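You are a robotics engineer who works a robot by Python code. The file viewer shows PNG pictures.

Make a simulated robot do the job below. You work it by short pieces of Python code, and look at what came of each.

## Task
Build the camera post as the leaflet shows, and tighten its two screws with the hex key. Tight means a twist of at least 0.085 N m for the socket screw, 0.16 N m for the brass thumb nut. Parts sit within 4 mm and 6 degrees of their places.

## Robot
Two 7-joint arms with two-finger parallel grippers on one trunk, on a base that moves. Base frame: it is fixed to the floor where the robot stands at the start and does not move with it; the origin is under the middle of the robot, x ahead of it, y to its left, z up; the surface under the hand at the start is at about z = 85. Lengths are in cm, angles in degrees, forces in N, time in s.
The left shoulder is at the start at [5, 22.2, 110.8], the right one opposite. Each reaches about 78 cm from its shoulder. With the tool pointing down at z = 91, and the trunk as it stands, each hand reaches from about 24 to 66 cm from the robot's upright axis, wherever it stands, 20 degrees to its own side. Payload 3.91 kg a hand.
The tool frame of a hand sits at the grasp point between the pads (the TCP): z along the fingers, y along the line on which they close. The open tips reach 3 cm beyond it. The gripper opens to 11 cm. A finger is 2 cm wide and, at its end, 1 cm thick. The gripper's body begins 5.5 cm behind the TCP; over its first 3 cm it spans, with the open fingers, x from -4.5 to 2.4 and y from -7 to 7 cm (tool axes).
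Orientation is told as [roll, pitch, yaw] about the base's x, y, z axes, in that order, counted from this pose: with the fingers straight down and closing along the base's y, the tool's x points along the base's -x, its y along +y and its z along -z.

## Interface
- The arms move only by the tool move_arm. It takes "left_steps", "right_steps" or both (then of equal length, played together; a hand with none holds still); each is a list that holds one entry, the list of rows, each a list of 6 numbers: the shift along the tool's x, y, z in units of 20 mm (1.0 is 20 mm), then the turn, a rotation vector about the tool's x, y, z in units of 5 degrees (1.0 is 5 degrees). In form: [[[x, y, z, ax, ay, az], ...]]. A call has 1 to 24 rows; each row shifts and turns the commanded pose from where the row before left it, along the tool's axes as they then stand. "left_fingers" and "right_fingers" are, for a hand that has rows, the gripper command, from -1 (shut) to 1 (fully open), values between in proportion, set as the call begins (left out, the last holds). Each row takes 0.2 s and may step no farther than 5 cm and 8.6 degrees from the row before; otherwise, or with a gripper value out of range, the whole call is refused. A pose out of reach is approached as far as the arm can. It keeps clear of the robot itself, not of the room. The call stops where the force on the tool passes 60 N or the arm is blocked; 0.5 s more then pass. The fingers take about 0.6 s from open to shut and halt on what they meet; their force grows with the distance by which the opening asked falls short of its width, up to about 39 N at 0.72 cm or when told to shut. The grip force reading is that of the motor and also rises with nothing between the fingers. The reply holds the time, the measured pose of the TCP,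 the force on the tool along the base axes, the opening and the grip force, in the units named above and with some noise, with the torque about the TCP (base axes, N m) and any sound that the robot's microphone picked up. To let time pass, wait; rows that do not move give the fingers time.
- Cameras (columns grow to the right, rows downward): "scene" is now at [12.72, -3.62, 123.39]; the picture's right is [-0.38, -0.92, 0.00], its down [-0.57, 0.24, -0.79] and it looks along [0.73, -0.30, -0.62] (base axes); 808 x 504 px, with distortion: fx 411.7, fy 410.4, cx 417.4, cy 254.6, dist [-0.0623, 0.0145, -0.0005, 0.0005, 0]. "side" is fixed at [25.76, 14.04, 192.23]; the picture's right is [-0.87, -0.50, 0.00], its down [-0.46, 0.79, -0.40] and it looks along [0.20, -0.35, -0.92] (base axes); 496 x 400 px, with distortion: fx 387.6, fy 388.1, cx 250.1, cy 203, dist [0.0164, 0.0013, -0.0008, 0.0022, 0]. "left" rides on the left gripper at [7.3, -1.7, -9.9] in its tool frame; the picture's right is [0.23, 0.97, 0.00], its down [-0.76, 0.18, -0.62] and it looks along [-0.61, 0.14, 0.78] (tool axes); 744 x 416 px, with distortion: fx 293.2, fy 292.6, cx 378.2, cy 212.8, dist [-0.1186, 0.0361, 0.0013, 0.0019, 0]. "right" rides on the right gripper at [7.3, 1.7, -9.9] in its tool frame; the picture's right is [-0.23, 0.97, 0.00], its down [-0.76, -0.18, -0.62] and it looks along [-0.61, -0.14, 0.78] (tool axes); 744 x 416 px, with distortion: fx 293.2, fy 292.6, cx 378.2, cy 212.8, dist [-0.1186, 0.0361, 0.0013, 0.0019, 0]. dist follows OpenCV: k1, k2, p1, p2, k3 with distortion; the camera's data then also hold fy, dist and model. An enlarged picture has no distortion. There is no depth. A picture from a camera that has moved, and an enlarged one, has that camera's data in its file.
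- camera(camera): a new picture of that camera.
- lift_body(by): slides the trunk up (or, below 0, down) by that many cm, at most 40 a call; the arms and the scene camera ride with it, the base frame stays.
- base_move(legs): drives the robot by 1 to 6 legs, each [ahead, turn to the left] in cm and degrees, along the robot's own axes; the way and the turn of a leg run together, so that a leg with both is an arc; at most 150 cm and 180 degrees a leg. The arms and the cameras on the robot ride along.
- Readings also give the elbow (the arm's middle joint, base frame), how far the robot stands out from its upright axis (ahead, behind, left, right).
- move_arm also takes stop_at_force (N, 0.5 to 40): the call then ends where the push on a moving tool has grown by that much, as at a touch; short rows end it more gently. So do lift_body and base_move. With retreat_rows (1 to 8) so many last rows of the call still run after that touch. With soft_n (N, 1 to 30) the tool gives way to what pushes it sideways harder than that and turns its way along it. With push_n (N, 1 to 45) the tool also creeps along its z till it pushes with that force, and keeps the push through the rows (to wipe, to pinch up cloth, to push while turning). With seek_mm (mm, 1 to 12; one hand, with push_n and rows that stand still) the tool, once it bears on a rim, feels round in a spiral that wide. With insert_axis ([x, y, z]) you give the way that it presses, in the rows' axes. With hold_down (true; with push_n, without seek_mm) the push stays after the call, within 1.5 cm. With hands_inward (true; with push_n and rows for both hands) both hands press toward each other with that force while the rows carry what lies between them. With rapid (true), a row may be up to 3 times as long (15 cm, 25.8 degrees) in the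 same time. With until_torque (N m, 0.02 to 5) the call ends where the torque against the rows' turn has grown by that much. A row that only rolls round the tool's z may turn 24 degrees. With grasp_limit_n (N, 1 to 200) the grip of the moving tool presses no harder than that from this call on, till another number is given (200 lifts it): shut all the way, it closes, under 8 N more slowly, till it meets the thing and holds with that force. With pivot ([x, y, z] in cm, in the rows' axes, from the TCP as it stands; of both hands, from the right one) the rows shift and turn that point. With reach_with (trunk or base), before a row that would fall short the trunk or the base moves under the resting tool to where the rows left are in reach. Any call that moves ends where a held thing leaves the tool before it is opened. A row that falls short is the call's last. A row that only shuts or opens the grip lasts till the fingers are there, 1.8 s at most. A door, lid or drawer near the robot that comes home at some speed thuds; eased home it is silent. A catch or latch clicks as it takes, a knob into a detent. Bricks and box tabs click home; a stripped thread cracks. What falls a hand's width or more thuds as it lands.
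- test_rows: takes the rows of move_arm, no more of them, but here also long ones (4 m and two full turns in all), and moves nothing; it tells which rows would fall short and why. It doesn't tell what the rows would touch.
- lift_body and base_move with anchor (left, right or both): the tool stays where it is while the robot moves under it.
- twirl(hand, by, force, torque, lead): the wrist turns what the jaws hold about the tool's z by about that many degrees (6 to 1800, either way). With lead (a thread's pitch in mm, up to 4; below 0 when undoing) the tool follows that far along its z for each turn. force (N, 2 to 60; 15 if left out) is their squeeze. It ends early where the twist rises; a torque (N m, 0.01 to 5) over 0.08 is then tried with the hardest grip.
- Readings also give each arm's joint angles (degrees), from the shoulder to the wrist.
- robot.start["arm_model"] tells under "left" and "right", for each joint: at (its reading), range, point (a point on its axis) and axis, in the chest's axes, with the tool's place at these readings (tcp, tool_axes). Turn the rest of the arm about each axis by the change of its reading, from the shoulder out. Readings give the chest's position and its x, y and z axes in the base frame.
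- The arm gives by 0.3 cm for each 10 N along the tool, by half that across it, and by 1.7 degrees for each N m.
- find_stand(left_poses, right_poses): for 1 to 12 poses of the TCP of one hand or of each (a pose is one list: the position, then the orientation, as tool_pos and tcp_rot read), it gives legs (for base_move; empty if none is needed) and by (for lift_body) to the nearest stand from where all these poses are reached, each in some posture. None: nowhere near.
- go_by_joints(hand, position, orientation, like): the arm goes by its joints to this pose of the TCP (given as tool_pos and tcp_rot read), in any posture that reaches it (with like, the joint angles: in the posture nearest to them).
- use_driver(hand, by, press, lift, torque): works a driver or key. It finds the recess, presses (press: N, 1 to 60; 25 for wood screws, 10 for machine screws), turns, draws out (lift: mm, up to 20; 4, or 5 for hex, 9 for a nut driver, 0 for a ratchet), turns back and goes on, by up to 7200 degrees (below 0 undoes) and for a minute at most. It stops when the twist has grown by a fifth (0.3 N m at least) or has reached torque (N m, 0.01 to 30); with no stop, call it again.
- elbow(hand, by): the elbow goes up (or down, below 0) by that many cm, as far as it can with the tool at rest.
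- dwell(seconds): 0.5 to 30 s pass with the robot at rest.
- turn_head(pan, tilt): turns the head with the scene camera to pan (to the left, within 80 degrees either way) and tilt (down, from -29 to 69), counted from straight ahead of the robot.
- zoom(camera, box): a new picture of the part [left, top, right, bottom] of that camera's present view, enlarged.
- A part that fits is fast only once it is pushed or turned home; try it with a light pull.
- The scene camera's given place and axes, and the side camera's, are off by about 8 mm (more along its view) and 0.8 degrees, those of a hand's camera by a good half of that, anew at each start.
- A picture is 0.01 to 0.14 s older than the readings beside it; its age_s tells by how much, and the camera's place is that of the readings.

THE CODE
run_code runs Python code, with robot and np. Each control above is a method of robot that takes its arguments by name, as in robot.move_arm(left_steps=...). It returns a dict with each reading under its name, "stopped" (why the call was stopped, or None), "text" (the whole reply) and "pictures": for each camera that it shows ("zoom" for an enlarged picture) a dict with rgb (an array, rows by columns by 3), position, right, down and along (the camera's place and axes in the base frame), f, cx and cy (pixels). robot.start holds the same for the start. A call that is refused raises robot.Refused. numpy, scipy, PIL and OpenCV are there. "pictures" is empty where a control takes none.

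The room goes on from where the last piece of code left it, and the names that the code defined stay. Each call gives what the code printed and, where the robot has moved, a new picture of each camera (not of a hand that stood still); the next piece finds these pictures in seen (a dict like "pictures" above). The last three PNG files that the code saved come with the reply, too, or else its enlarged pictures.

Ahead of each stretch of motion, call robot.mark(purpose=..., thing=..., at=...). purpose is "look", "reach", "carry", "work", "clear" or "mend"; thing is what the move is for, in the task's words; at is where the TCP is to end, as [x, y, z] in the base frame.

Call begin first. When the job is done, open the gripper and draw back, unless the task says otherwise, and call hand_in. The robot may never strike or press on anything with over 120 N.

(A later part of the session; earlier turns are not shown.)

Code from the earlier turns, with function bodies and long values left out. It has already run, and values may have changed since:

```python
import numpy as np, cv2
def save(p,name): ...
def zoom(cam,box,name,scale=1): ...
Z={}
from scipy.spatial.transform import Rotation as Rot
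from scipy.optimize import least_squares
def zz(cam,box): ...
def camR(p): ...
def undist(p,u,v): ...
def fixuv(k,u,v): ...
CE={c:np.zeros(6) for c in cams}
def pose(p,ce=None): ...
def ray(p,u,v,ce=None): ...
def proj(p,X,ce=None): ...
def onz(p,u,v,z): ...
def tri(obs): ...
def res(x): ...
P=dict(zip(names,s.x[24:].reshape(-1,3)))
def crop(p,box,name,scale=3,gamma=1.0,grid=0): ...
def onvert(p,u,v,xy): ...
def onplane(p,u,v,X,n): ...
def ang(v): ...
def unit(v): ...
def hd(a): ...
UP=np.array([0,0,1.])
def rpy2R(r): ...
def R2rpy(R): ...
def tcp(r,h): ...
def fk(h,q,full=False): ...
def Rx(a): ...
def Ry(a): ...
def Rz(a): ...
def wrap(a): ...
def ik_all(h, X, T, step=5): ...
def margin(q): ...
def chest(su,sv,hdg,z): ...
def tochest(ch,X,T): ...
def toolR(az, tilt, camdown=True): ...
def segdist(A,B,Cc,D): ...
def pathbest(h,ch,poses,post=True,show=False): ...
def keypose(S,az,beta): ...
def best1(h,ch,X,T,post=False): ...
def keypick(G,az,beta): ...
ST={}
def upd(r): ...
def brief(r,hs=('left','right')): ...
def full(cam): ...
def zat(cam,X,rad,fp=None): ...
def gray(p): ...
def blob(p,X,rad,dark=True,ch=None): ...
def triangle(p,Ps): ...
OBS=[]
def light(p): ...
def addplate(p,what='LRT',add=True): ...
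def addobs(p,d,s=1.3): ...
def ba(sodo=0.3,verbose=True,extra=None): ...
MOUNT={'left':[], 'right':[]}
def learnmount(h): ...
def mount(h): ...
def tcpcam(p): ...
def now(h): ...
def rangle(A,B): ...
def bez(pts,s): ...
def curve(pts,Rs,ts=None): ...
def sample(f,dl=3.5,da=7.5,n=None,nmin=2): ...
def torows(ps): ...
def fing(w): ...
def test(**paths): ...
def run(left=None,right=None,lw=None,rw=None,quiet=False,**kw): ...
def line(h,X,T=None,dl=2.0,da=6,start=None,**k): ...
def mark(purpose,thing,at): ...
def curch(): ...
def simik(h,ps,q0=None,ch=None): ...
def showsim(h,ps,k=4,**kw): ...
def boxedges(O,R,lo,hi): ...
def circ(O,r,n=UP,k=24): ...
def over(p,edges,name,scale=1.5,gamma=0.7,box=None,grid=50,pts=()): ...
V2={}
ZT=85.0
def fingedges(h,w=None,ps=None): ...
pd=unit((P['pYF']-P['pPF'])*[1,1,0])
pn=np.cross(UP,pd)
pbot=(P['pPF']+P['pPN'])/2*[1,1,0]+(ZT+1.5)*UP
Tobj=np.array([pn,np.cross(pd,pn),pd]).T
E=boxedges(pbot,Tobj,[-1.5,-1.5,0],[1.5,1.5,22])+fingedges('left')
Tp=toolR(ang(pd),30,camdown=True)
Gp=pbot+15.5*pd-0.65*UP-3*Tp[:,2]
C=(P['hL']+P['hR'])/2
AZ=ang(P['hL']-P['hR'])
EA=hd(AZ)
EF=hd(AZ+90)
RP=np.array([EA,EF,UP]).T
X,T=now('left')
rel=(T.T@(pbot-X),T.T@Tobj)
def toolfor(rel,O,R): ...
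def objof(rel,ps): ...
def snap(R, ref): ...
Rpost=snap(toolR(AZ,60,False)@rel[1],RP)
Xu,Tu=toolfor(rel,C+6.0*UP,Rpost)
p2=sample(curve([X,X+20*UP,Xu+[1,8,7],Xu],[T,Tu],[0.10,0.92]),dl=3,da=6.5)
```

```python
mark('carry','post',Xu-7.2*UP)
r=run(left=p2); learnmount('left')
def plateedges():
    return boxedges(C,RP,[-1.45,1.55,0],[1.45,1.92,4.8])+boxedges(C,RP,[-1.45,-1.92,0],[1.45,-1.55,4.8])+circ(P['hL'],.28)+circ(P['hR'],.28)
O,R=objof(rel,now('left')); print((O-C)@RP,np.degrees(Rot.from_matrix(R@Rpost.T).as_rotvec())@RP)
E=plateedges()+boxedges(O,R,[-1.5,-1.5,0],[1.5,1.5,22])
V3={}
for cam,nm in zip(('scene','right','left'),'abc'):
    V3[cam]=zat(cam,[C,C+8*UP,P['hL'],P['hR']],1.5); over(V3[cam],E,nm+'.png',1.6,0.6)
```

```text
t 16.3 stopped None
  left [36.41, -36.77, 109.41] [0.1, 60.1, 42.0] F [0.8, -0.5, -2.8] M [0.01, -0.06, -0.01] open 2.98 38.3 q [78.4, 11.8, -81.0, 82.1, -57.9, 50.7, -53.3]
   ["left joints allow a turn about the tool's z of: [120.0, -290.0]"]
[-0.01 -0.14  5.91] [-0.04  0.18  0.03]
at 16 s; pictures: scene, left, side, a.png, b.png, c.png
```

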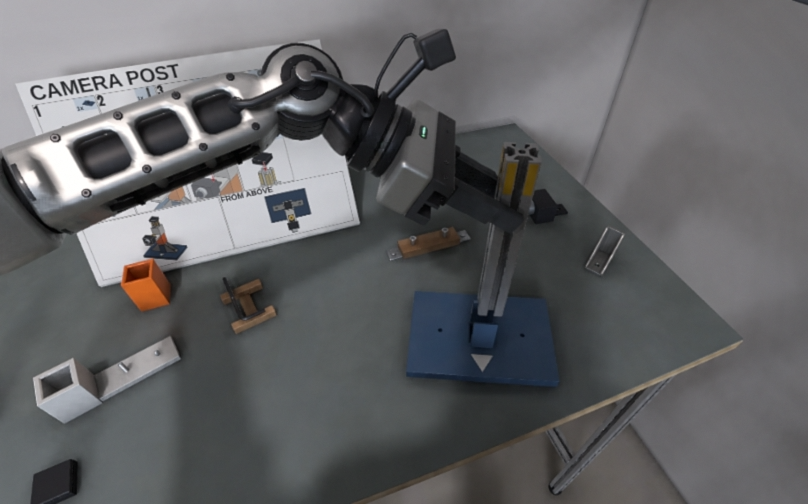

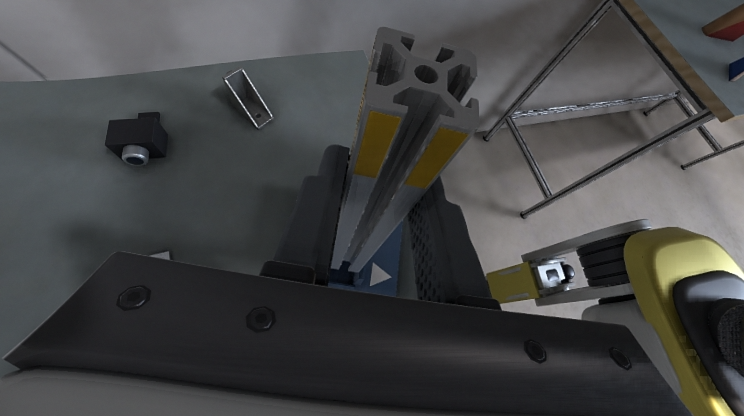

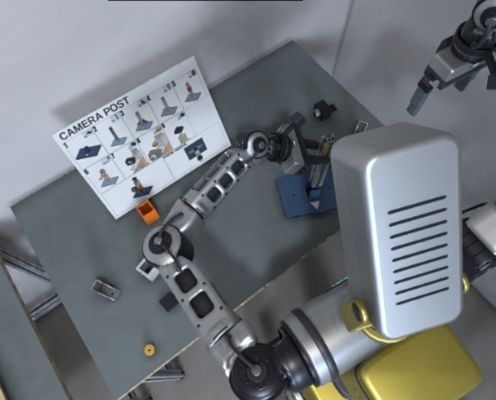

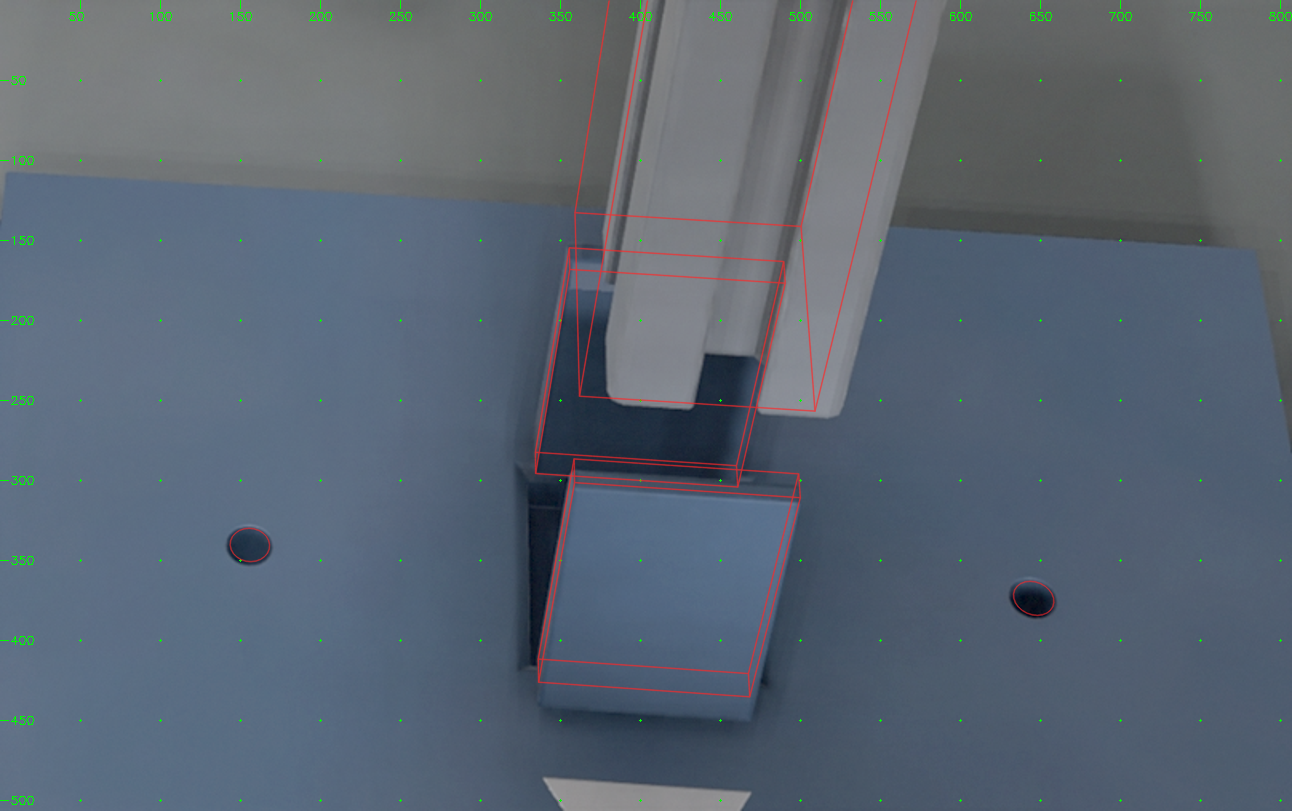

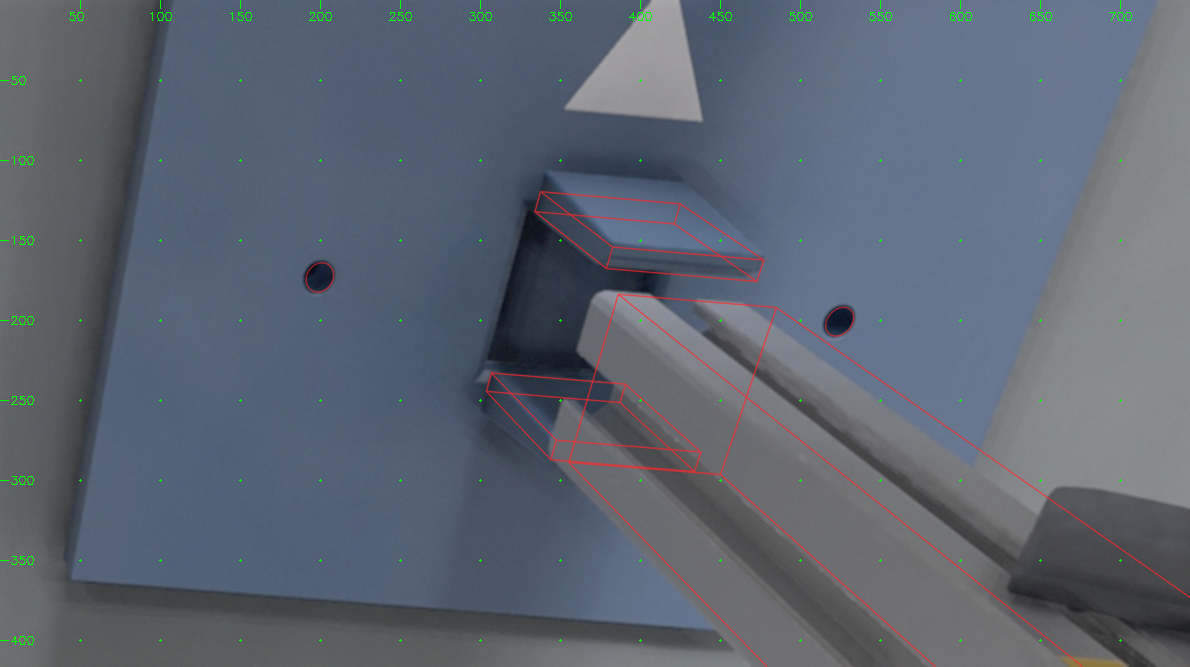

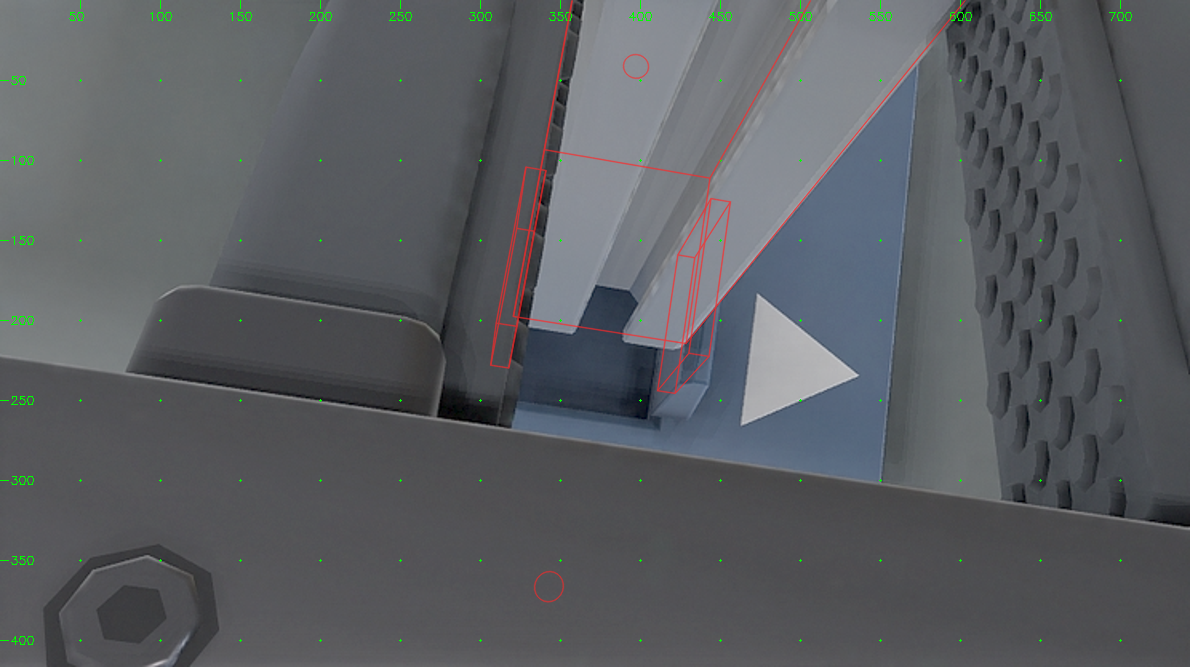

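```python
n0=len(OBS)
addplate(V3['scene'],'LR'); addplate(V3['right'],'LR'); addplate(V3['left'],'T')
V3['lg']=zat('left',[P['gRh']],3); uv=blob(V3['lg'],P['gRh']+0.5*EA,0.33); print(uv,proj(V3['lg'],P['gRh']))
over(V3['lg'],[],'a.png',1.5,0.7,pts=[P['gRh']])
CE0={k:v.copy() for k,v in CE.items()}; P0={k:v.copy() for k,v in P.items()}
s=ba(0.01)
print(ST['chest position'],ST['head pan, tilt'],ST['robot x, y, heading'],ST['chest axes'])
x,t=fk('left',ST['left_joint angles']); ch=curch(); print('fk',ch[0]+ch[1]@x,now('left')[0],ST['left_tool_pos'])
```

```text
scene hL [155.3 341.4] res [-0.4  1.3]
   scene hR [645.5 375.4] res [-0.1  2. ]
   right hL [524. 200.] res [-0.3 -0.6]
   right hR [198.9 172.2] res [-0.5 -0.7]
   left tT [536.5 234.2] res [-2.7 14.6]
   left tL [463.1 265.4] res [-2.1 15. ]
   left tR [473.4 183.7] res [-2.2 14.7]
(377.73071763916835, 235.25217974513748) [383.96 216.71]
scene [-0.39  0.53  0.39 -0.23  0.16 -0.24] +- [0.06 0.08 0.04 0.07 0.07 0.05]
side [ 0.05  0.33  0.44  0.   -0.3   0.47] +- [0.34 0.31 0.14 0.16 0.17 0.08]
left [ 0.09 -0.34  1.1   0.18 -0.28 -0.1 ] +- [0.07 0.06 0.04 0.07 0.08 0.05]
right [-0.48 -0.16  0.21  0.08  0.17 -0.04] +- [0.1  0.12 0.06 0.12 0.11 0.07]
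odo [ 0. -0. -0.] cost 44.54087072919326 n 167 max view err [0.01 0.01 0.01 0.02 0.01 0.01]
hL [ 39.15 -34.22  86.29] +- [0.04 0.04 0.07] hR [ 30.94 -41.56  86.29] dist 11.018055245955036 az 41.81035739766344
outliers []
[8.98, -2.47, 122.38] [-13.0, 45.7] [8.74, -2.5, -30.7] [[0.8592, -0.5117, -0.0002], [0.5117, 0.8592, 0.0001], [0.0001, -0.0002, 1.0]]
fk [ 36.5  -36.83 109.29] [ 36.64 -36.67 109.32] [36.41, -36.77, 109.41]
at 16 s; pictures: a.png
```

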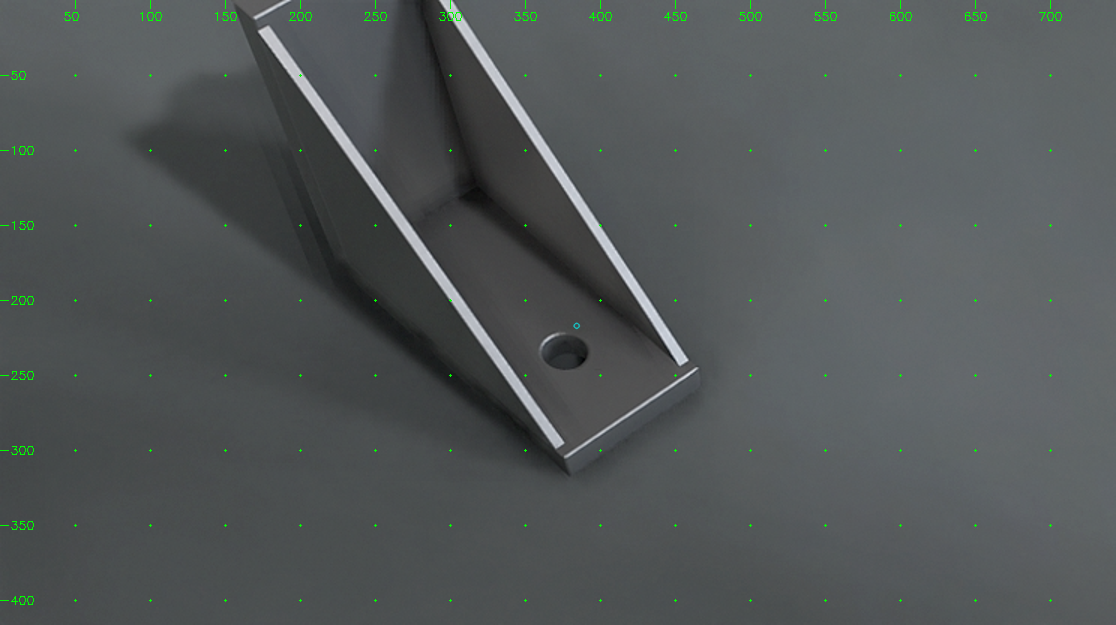

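```python
for h in MOUNT:
    for m in MOUNT[h]: print(h,m[0],np.degrees(Rot.from_matrix(m[1]@mount(h)[1].T).as_rotvec()))
print(robot.start['text'][-1500:])
# post's lower front-right corner etc. relative to plate
O,R=objof(rel,now('left'))
def fitshift(obs,O,R):
    def f(x): return np.concatenate([proj(p,O+x+RP@np.array(q))-np.array(uv) for p,q,uv in obs])
    s=least_squares(f,np.zeros(3)); return s.x,s.fun
C=(P['hL']+P['hR'])/2; AZ=ang(P['hL']-P['hR']); EA=hd(AZ); EF=hd(AZ+90); RP=np.array([EA,EF,UP]).T
obs=[(V3['scene'],(0.42,1.5,0),(433,255.5)),(V3['scene'],(-0.42,1.5,0),(473,258)),(V3['scene'],(0.4,0.6,0),(440,221)),
     (V3['right'],(-1.5,0.42,0),(360,219)),(V3['right'],(-1.5,-0.42,0),(353,249)),(V3['right'],(0.42,1.5,0),(434,186)),
     (V3['left'],(1.5,-0.42,0),(359,209)),(V3['left'],(1.5,0.42,0),(389,213))]
d,f=fitshift(obs,O,R); print('model',(O-C)@RP,'seen',(O+d-C)@RP,f)
```

```text
left [ 7.42 -1.71 -9.76] [ 0.01 -0.07  0.06]
left [ 7.42 -1.67 -9.74] [0.02 0.01 0.  ]
left [ 7.41 -1.66 -9.83] [-0.03  0.09 -0.02]
left [ 7.3  -1.73 -9.68] [-0.01 -0.01 -0.12]
left [ 7.15 -1.78 -9.95] [ 0.   -0.03  0.07]
right [ 7.34  1.99 -9.98] [0.06 0.09 0.04]
right [ 7.49  1.76 -9.99] [-0.06 -0.09 -0.04]
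time: 0.0
left_tool_pos: [27.85, -2.2, 117.17]
left_tcp_rot: [0.0, 0.1, 0.0]
left_wrist_force: [-0.9, -0.4, 1.1]
left_ft_torque: [-0.02, 0.02, 0.02]
left_opening: 11.01
left_grasp_force: 0.2
left_joint angles: [112.8, 5.5, -62.1, 96.7, -61.2, 114.6, -76.7]
left_elbow: [31.97, 23.32, 123.25]
right_tool_pos: [31.78, -33.99, 119.82]
right_tcp_rot: [0.1, -0.1, 0.1]
right_wrist_force: [1.0, -0.5, -0.2]
right_ft_torque: [-0.01, 0.01, 0.04]
right_opening: 11.01
right_grasp_force: 0.1
right_joint angles: [-4.1, 124.2, 36.3, 100.4, -48.4, 108.8, -149.8]
right_elbow: [8.07, -46.16, 127.93]
trunk travel left (down, up): [-35.0, 13.2]
robot x, y, heading: [-0.24, -0.1, 0.2]
stands out: [38.6, 29.3, 29.3, 53.5]
chest position: [-0.07, 0.1, 110.79]
chest axes: [[1.0, 0.0, 0.0], [0.0, 1.0, 0.0], [0.0, 0.0, 1.0]]
head pan, tilt: [-22.5, 38.2]
model [-0.1  -0.27  6.22] seen [-0.42 -0.14  5.8 ] [ 1.22 -0.    2.45  0.22 -6.57 -0.97 -0.28  0.08 -1.79 -0.48  0.36 -0.37  0.5  -1.43  0.48 -0.74]
at 16 s; pictures: none, as the robot has not moved
```

```python
def moves(h,ds,dl=1.0,start=None):
    # straight pieces given as base-frame shifts, orientation kept
    X,T=start or now(h); ps=[(X,T)]
    for d in ds:
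        d=np.array(d,float); n=max(1,int(np.ceil(np.linalg.norm(d)/dl-1e-6)))
        for i in range(n): ps.append((ps[-1][0]+d/n,T))
    return ps
X,T=now('left'); rel=(T.T@(O+d-X),rel[1])
mark('carry','post',X-7*UP)
r=run(left=moves('left',[RP@[0.42,0.14,-0.4],[0,0,-4.9]],dl=0.8),stop_at_force=6)
O,R=objof(rel,now('left')); print((O-C)@RP)
E=plateedges()+boxedges(O,R,[-1.5,-1.5,0],[1.5,1.5,22])
for cam,nm in zip(('scene','right'),'abc'):
    V3[cam+'2']=zat(cam,[C,C+5*UP],2.5); over(V3[cam+'2'],E,nm+'.png',1.6,0.6)
```

```text
t 18.9 stopped None
  left [36.68, -36.33, 104.02] [-0.2, 60.0, 41.9] F [0.2, -1.1, -2.4] M [-0.02, -0.07, -0.01] open 2.98 38.9 q [72.4, 12.4, -82.6, 80.8, -59.8, 48.8, -58.7]
   ["left joints allow a turn about the tool's z of: [120.0, -290.0]"]
[-0.02  0.07  0.36]
at 19 s; pictures: scene, left, side, a.png, b.png
```

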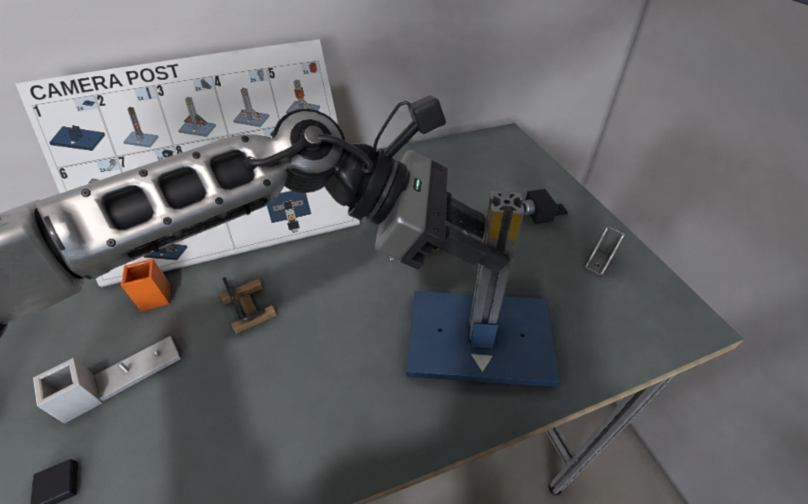

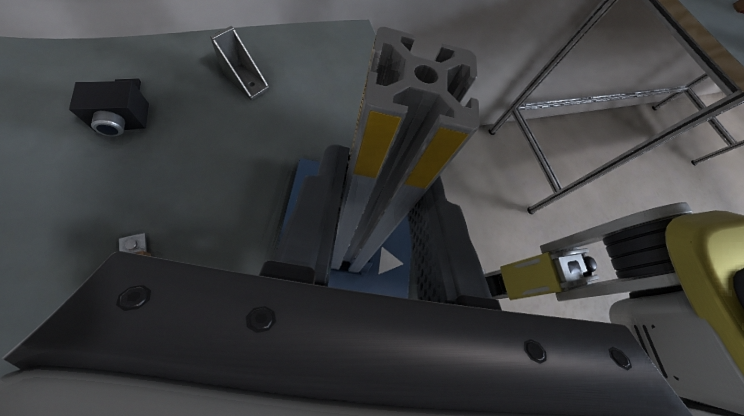

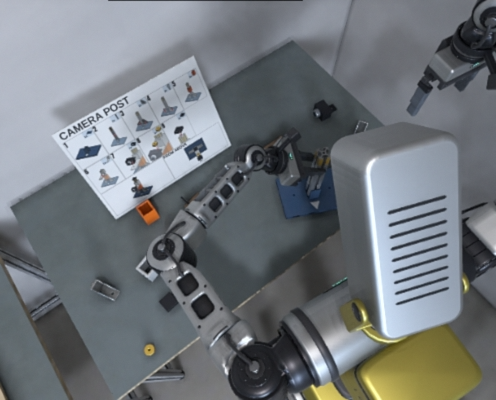

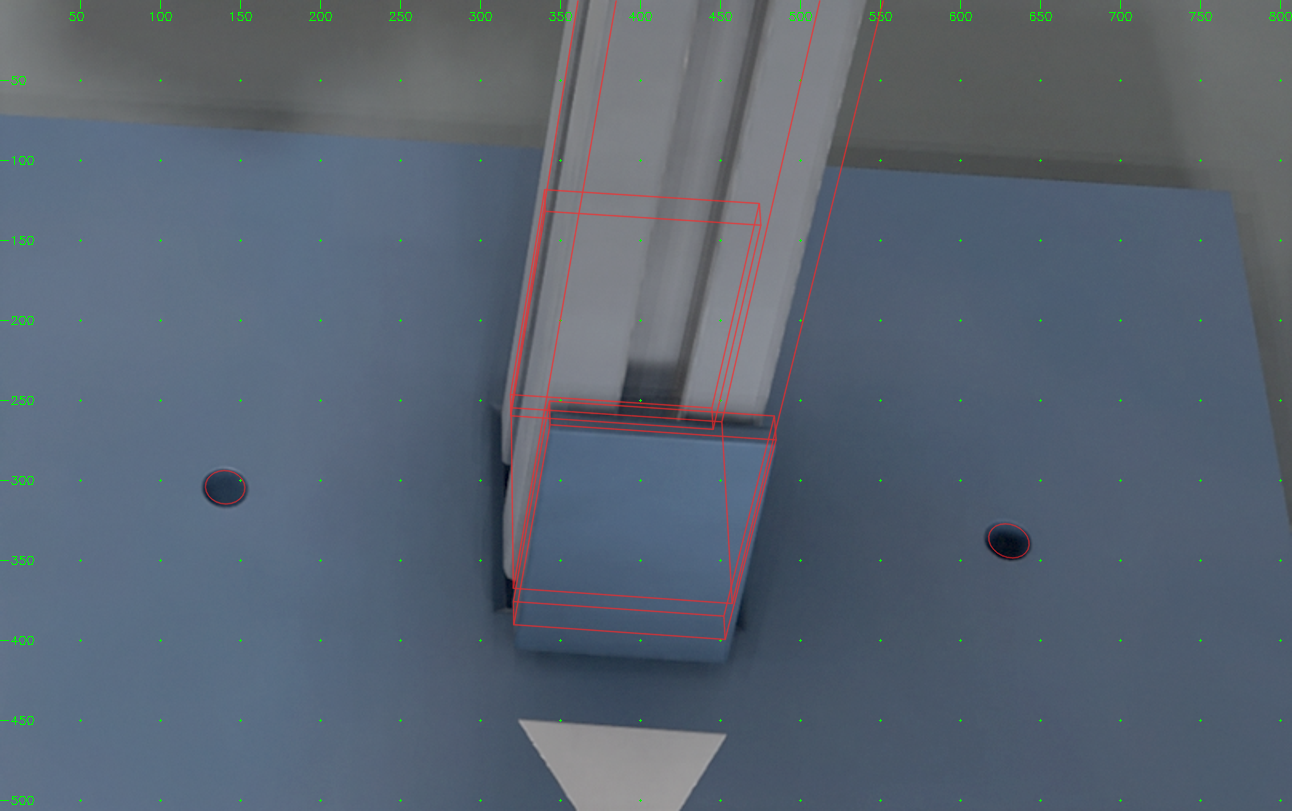

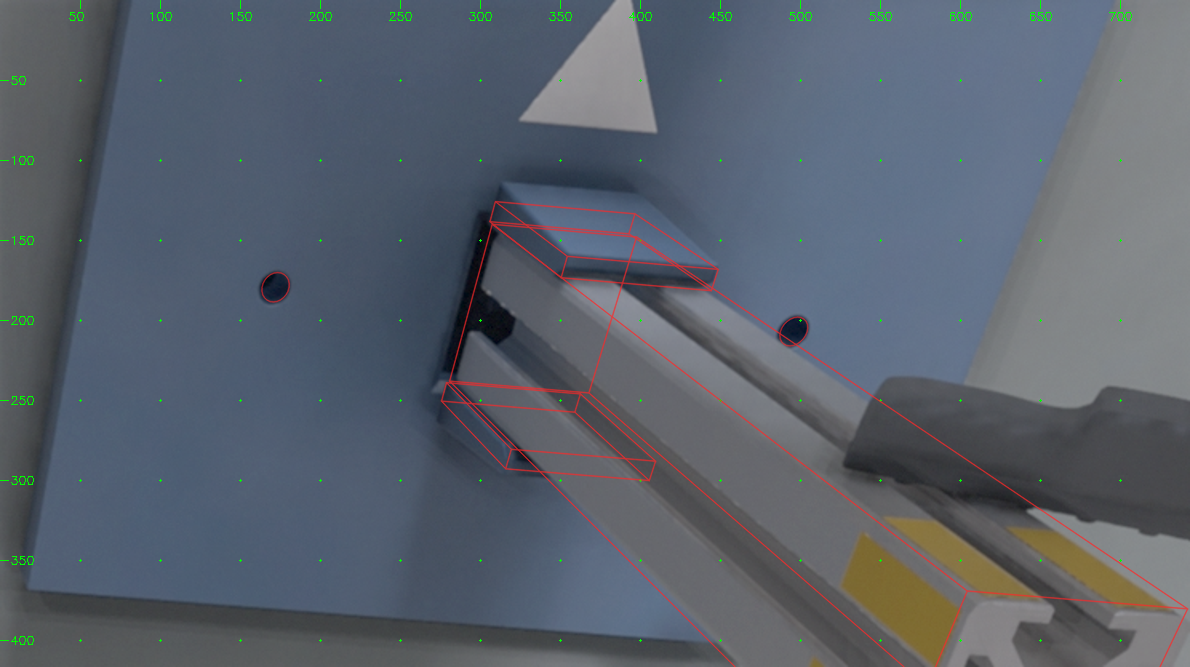

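```python
r=run(left=moves('left',[RP@[-0.08,-0.03,-0.15],[0,0,-2.1]],dl=0.25),stop_at_force=8)
O,R=objof(rel,now('left')); print((O-C)@RP)
E=plateedges()+boxedges(O,R,[-1.5,-1.5,0],[1.5,1.5,22])
for cam,nm in zip(('scene','right'),'abc'):
    V3[cam+'3']=zat(cam,[C,C+5*UP],2.5); over(V3[cam+'3'],E,nm+'.png',1.3,0.6)
```

```text
t 21.2 stopped stopped in row 9 (left hand): the force on the tool changed by as much as was asked; the commanded pose now lies on the row's line, as far along as the tool got
  left [36.66, -36.5, 102.69] [0.2, 60.0, 42.0] F [-0.7, 0.2, -0.6] M [0.04, 0.02, 0.0] open 2.98 39.2 q [71.0, 11.8, -82.8, 79.5, -60.0, 48.8, -60.3]
   ["left joints allow a turn about the tool's z of: [110.0, -300.0]", "stopped in row 9 (left hand): the force on the tool changed by as much as was asked; the commanded pose now lies on the row's line, as far along as the tool got"]
[-0.23  0.03 -0.93]
at 21 s; pictures: scene, left, side, a.png, b.png
```

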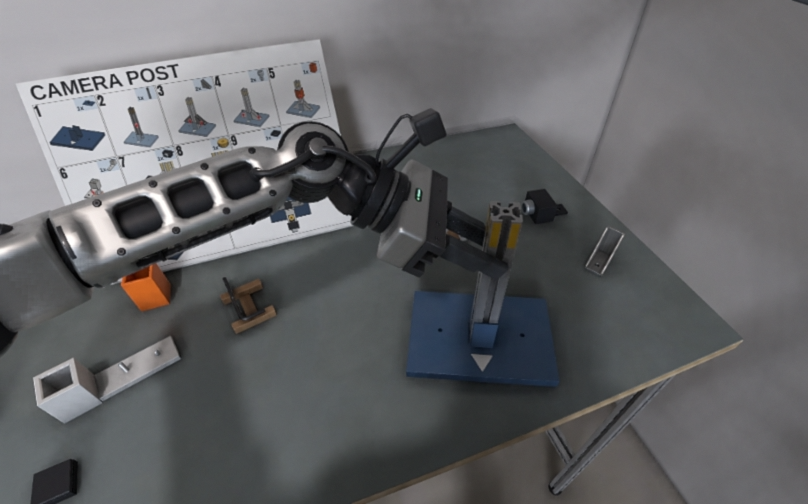

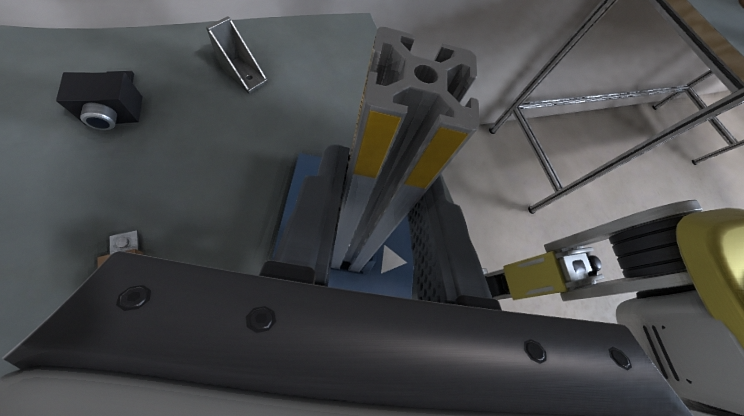

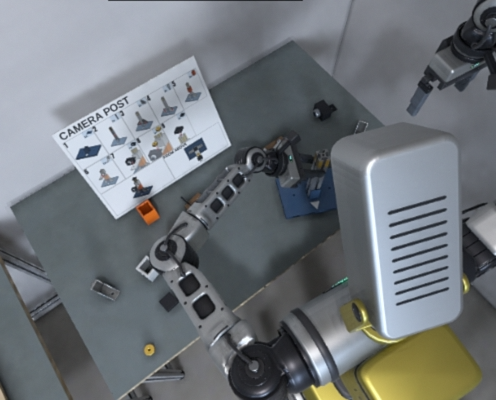

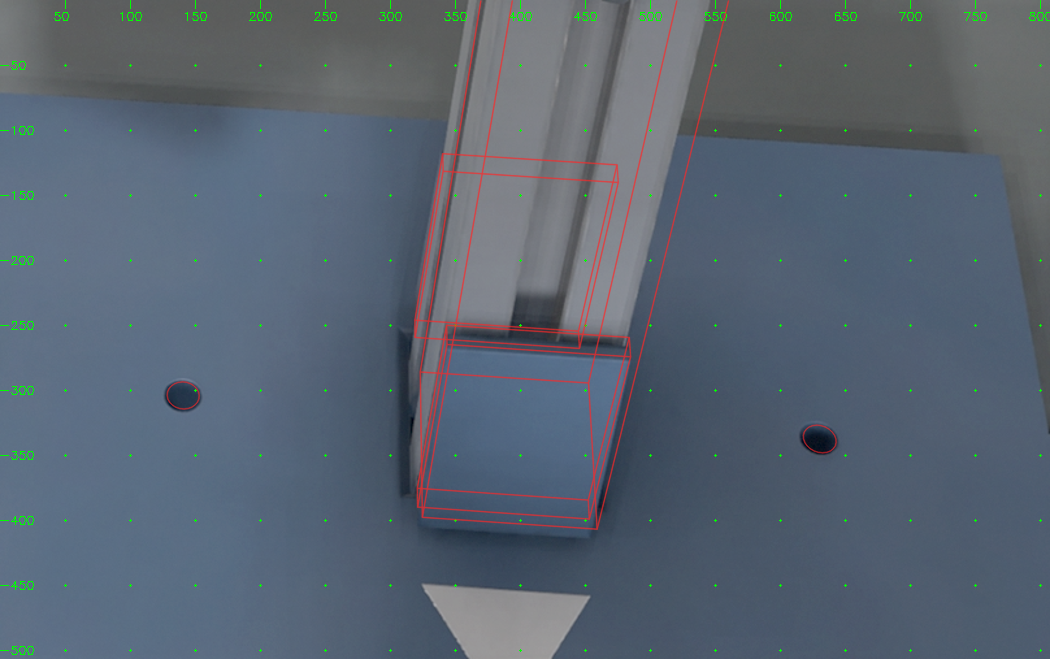

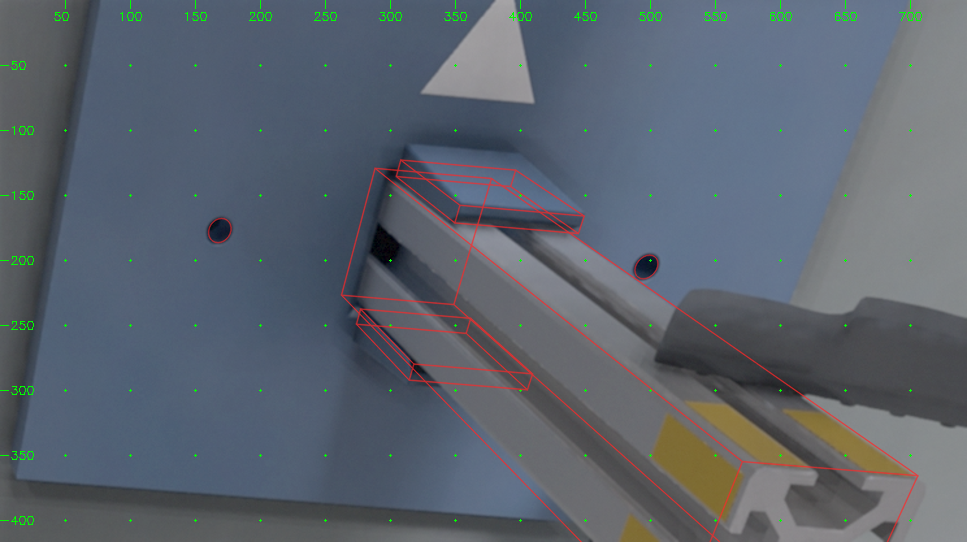

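```python
ZT=P['hL'][2]-1.5
def gusset_frame(k,a,b,hole):
    p=Z[k]; A=onz(p,*a,ZT);B=onz(p,*b,ZT); back=np.cross(UP,unit(B-A)); print(ang(back),(A+B)/2+1.6*back,P[hole]); return back
bL=gusset_frame('sgL',(385,471),(548,424),'gLh'); bR=gusset_frame('sgR',(204,375),(359,464),'gRh')
# gusset frame: origin under the hole, x toward its back, z up
def gframe(H,back): return np.array([H[0],H[1],ZT]),np.array([back,np.cross(UP,back),UP]).T
def gedges(O,R):
    E=boxedges(O,R,[-1.6,-1.4,0],[3.95,1.4,0.45])+boxedges(O,R,[3.55,-1.4,0],[3.95,1.4,5.5])+circ(O+R@[0,0,.45],.33,R[:,2])
    return E
OgL,RgL=gframe(P['gLh'],bL)
TgL=toolR(ang(bL)+180,42,False); GgL=OgL+RgL@[2.55,0,1.6]-3*TgL[:,2]
pre=GgL-7*TgL[:,2]
X,T=now('left'); X1=X-4.5*T[:,2]
pa=sample(curve([X,X1],[T,T]),dl=2.5)[:-1]+sample(curve([X1,X1-8*T[:,2]+3*UP,pre+12*UP-4*TgL[:,2],pre],[T,TgL],[0.05,0.95]),dl=4,da=8)
print(len(pa),test(left=pa)); showsim('left',pa)
for ps in pa[::2]: print(np.round(ps[0]),np.round(ps[0]+3*ps[1][:,2]),np.round(ps[0]+ps[1]@[7.3,-1.7,-9.9]))
```

```text
7.371068032451354 [68.75 15.82 84.79] [68.85 15.9  85.2 ]
-82.43829202497956 [ 30.7  -61.73  84.79] [ 30.72 -61.82  85.2 ]
25 every row is in reach
   0 [ 71  12 -83  80 -60  49 -60] err 0.0 elbow [ 51.   3. 113.]
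   4 [ 73  20 -80  84 -57  54 -61] err 0.0 elbow [ 53.   7. 114.]
   8 [ 88  44 -95 114 -78  28 -15] err 0.0 elbow [ 54.  19. 121.]
   12 [  96   70 -103  134 -114   32   33] err 0.0 elbow [ 49.  31. 123.]
   16 [  94   93 -104  140 -128   43   51] err 0.0 elbow [ 40.  39. 122.]
   20 [  92   98 -110  135 -146   55   75] err 0.0 elbow [ 38.  41. 122.]
   24 [  86   86 -119  124 -156   65  102] err 0.0 elbow [ 43.  38. 121.]
[ 37. -36. 103.] [ 35. -38. 101.] [ 42. -34. 114.]
[ 39. -35. 104.] [ 37. -36. 103.] [ 43. -33. 115.]
[ 41. -33. 106.] [ 39. -35. 104.] [ 45. -31. 117.]
[ 43. -30. 107.] [ 41. -32. 106.] [ 47. -27. 119.]
[ 45. -25. 108.] [ 44. -27. 106.] [ 49. -21. 119.]
[ 48. -19. 108.] [ 48. -21. 107.] [ 51. -15. 120.]
[ 51. -12. 108.] [ 51. -15. 106.] [ 53.  -8. 120.]
[ 54.  -6. 107.] [ 55.  -8. 105.] [ 55.  -2. 119.]
[ 57.   1. 106.] [ 58.  -1. 104.] [ 57.   5. 118.]
[ 60.   6. 104.] [ 61.   5. 102.] [ 59.  10. 116.]
[ 62.  11. 101.] [64. 10. 99.] [ 61.  14. 113.]
[64. 14. 98.] [66. 14. 95.] [ 62.  16. 110.]
[65. 15. 94.] [67. 16. 92.] [ 63.  17. 106.]
at 21 s; pictures: scene, side
```

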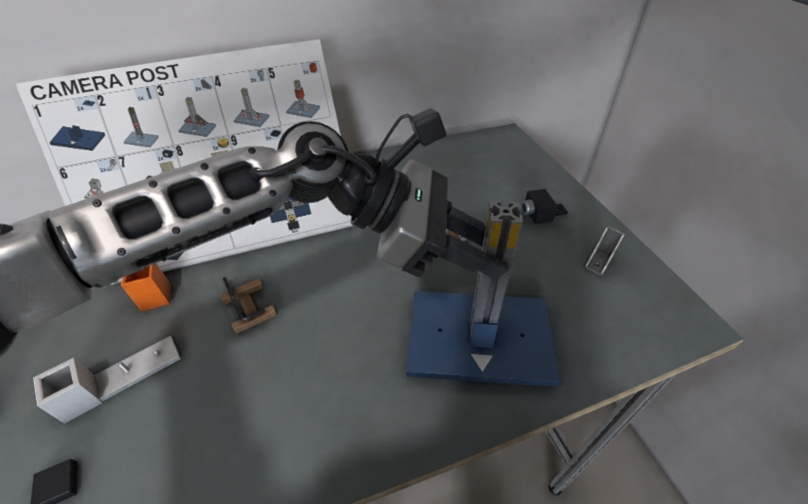

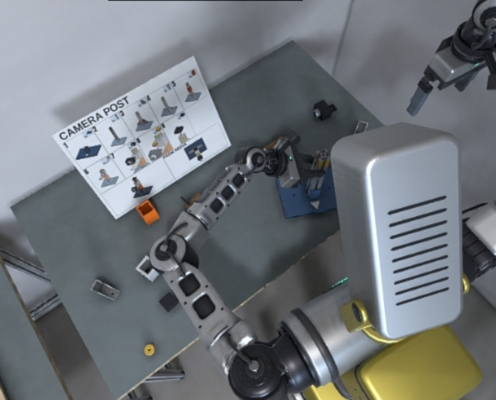

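```python
mark('clear','post',X1)
r=run(left=[[0]*6]*2+torows(pa[:3]),lw=5.6,quiet=True)
mark('reach','gusset',GgL)
r=run(left=pa[2:]); 
V4={}
V4['g']=zat('left',[OgL,OgL+RgL@[4,0,5.5]],2.2); over(V4['g'],gedges(OgL,RgL)+fingedges('left'),'a.png',2,0.7,(130,0,620,417))
V4['top']=zat('scene',[C+21*UP],2.5); over(V4['top'],boxedges(C,RP,[-1.5,-1.5,-1],[1.5,1.5,21]),'b.png',1.4,0.8)
V4['rtop']=zat('right',[C+21*UP],2.5); over(V4['rtop'],boxedges(C,RP,[-1.5,-1.5,-1],[1.5,1.5,21]),'c.png',1.4,0.8)
```

```text
t 27.6 stopped None
  left [64.78, 15.2, 94.05] [-0.1, 42.1, -172.8] F [-0.8, 1.1, -0.7] M [0.0, 0.0, -0.04] open 5.6 0.1 q [69.3, 86.8, -99.6, 124.3, -155.5, 65.9, 99.6]
   ["left joints allow a turn about the tool's z of: [270.0, -70.0]"]
at 28 s; pictures: scene, left, side, a.png, b.png, c.png
```

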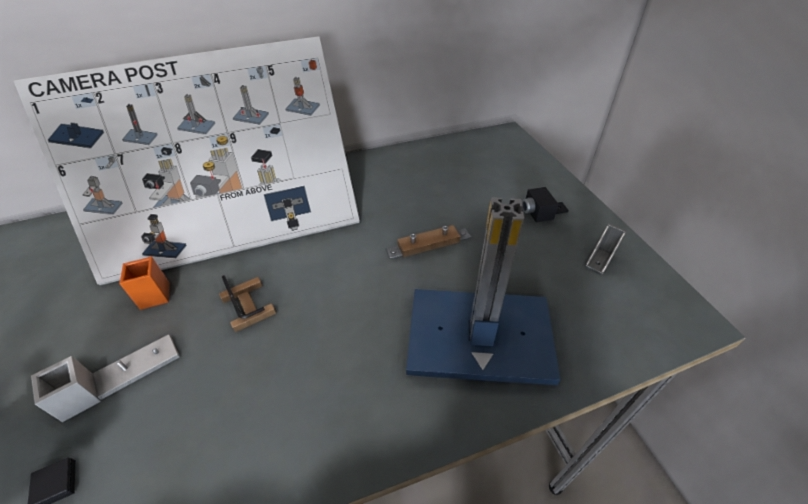

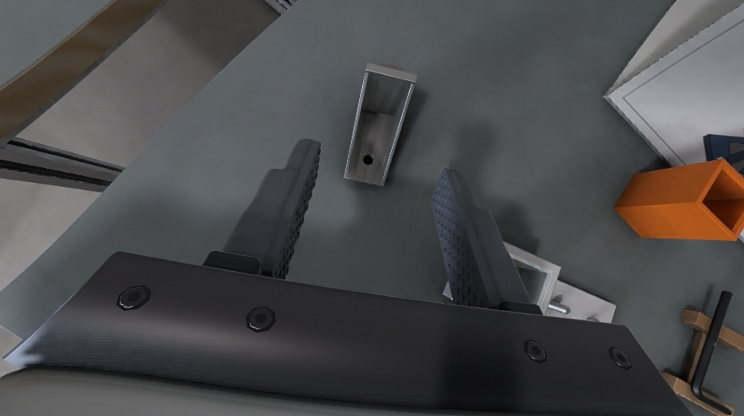

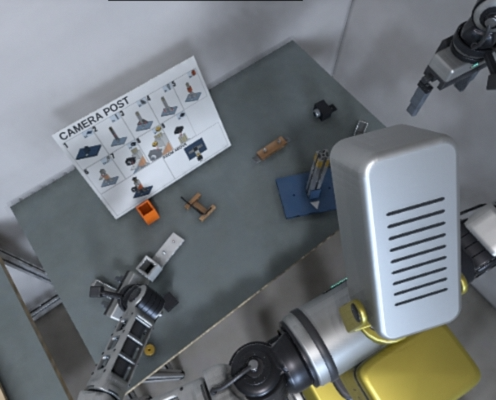

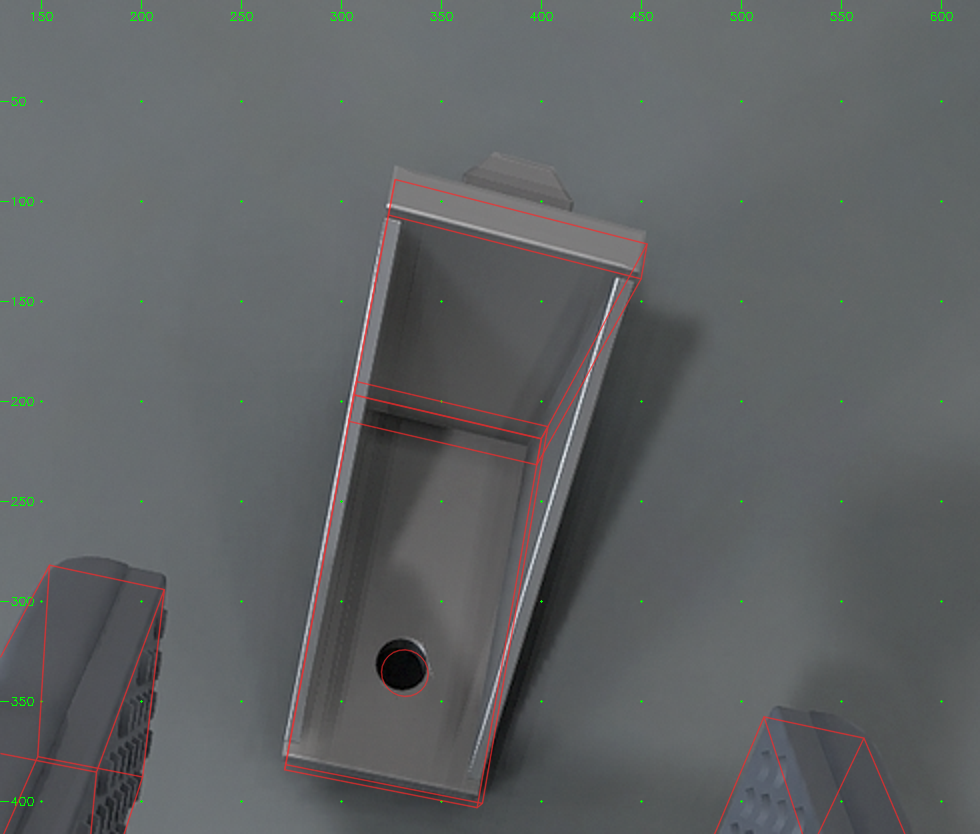

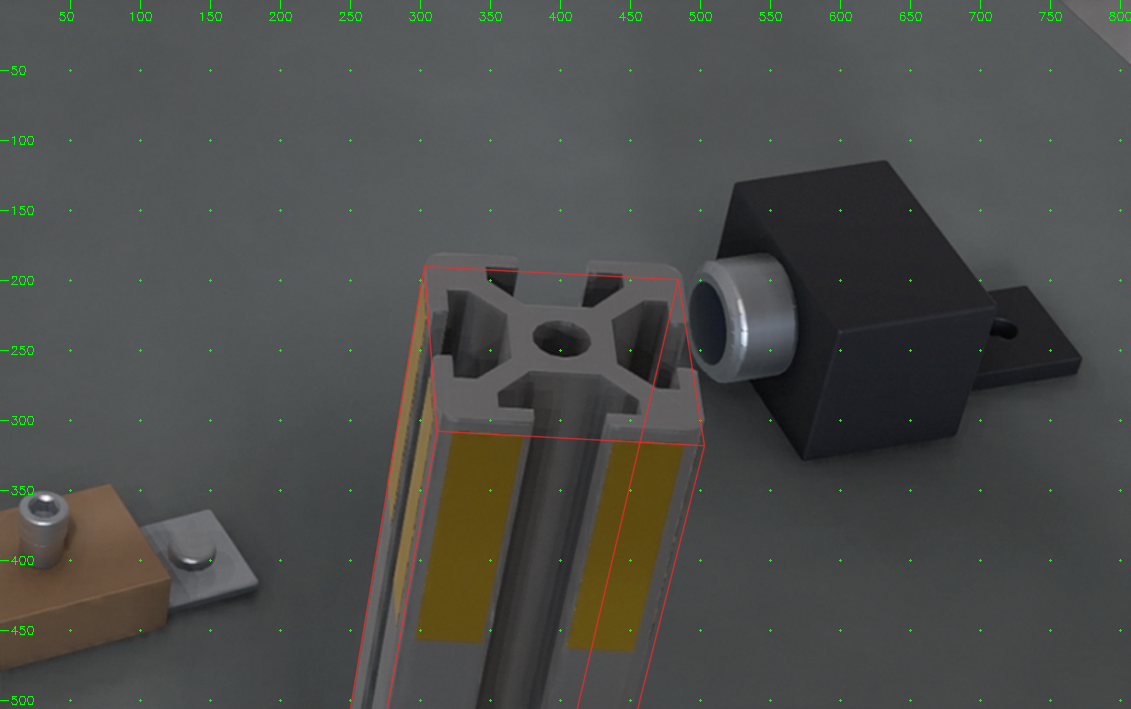

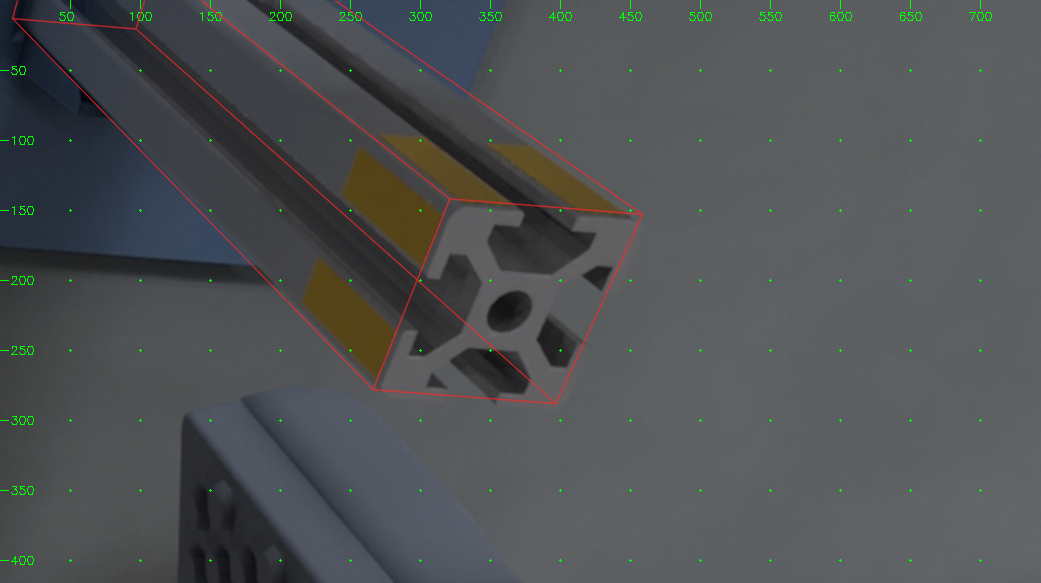

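```python
V4['f1']=zz('left',[250,120,370,200]); crop(V4['f1'],(200,0,550,300),'a.png',2.5,0.55,20)
V4['rf1']=zz('right',[215,165,335,235]); crop(V4['rf1'],(200,30,550,330),'b.png',2.5,0.55,20)
V4['rf2']=zz('right',[450,115,570,190]); crop(V4['rf2'],(200,30,550,380),'c.png',2.5,0.55,20)
V4['f2']=zz('left',[390,150,510,225])
```

```text
at 28 s; pictures: a.png, b.png, c.png
```

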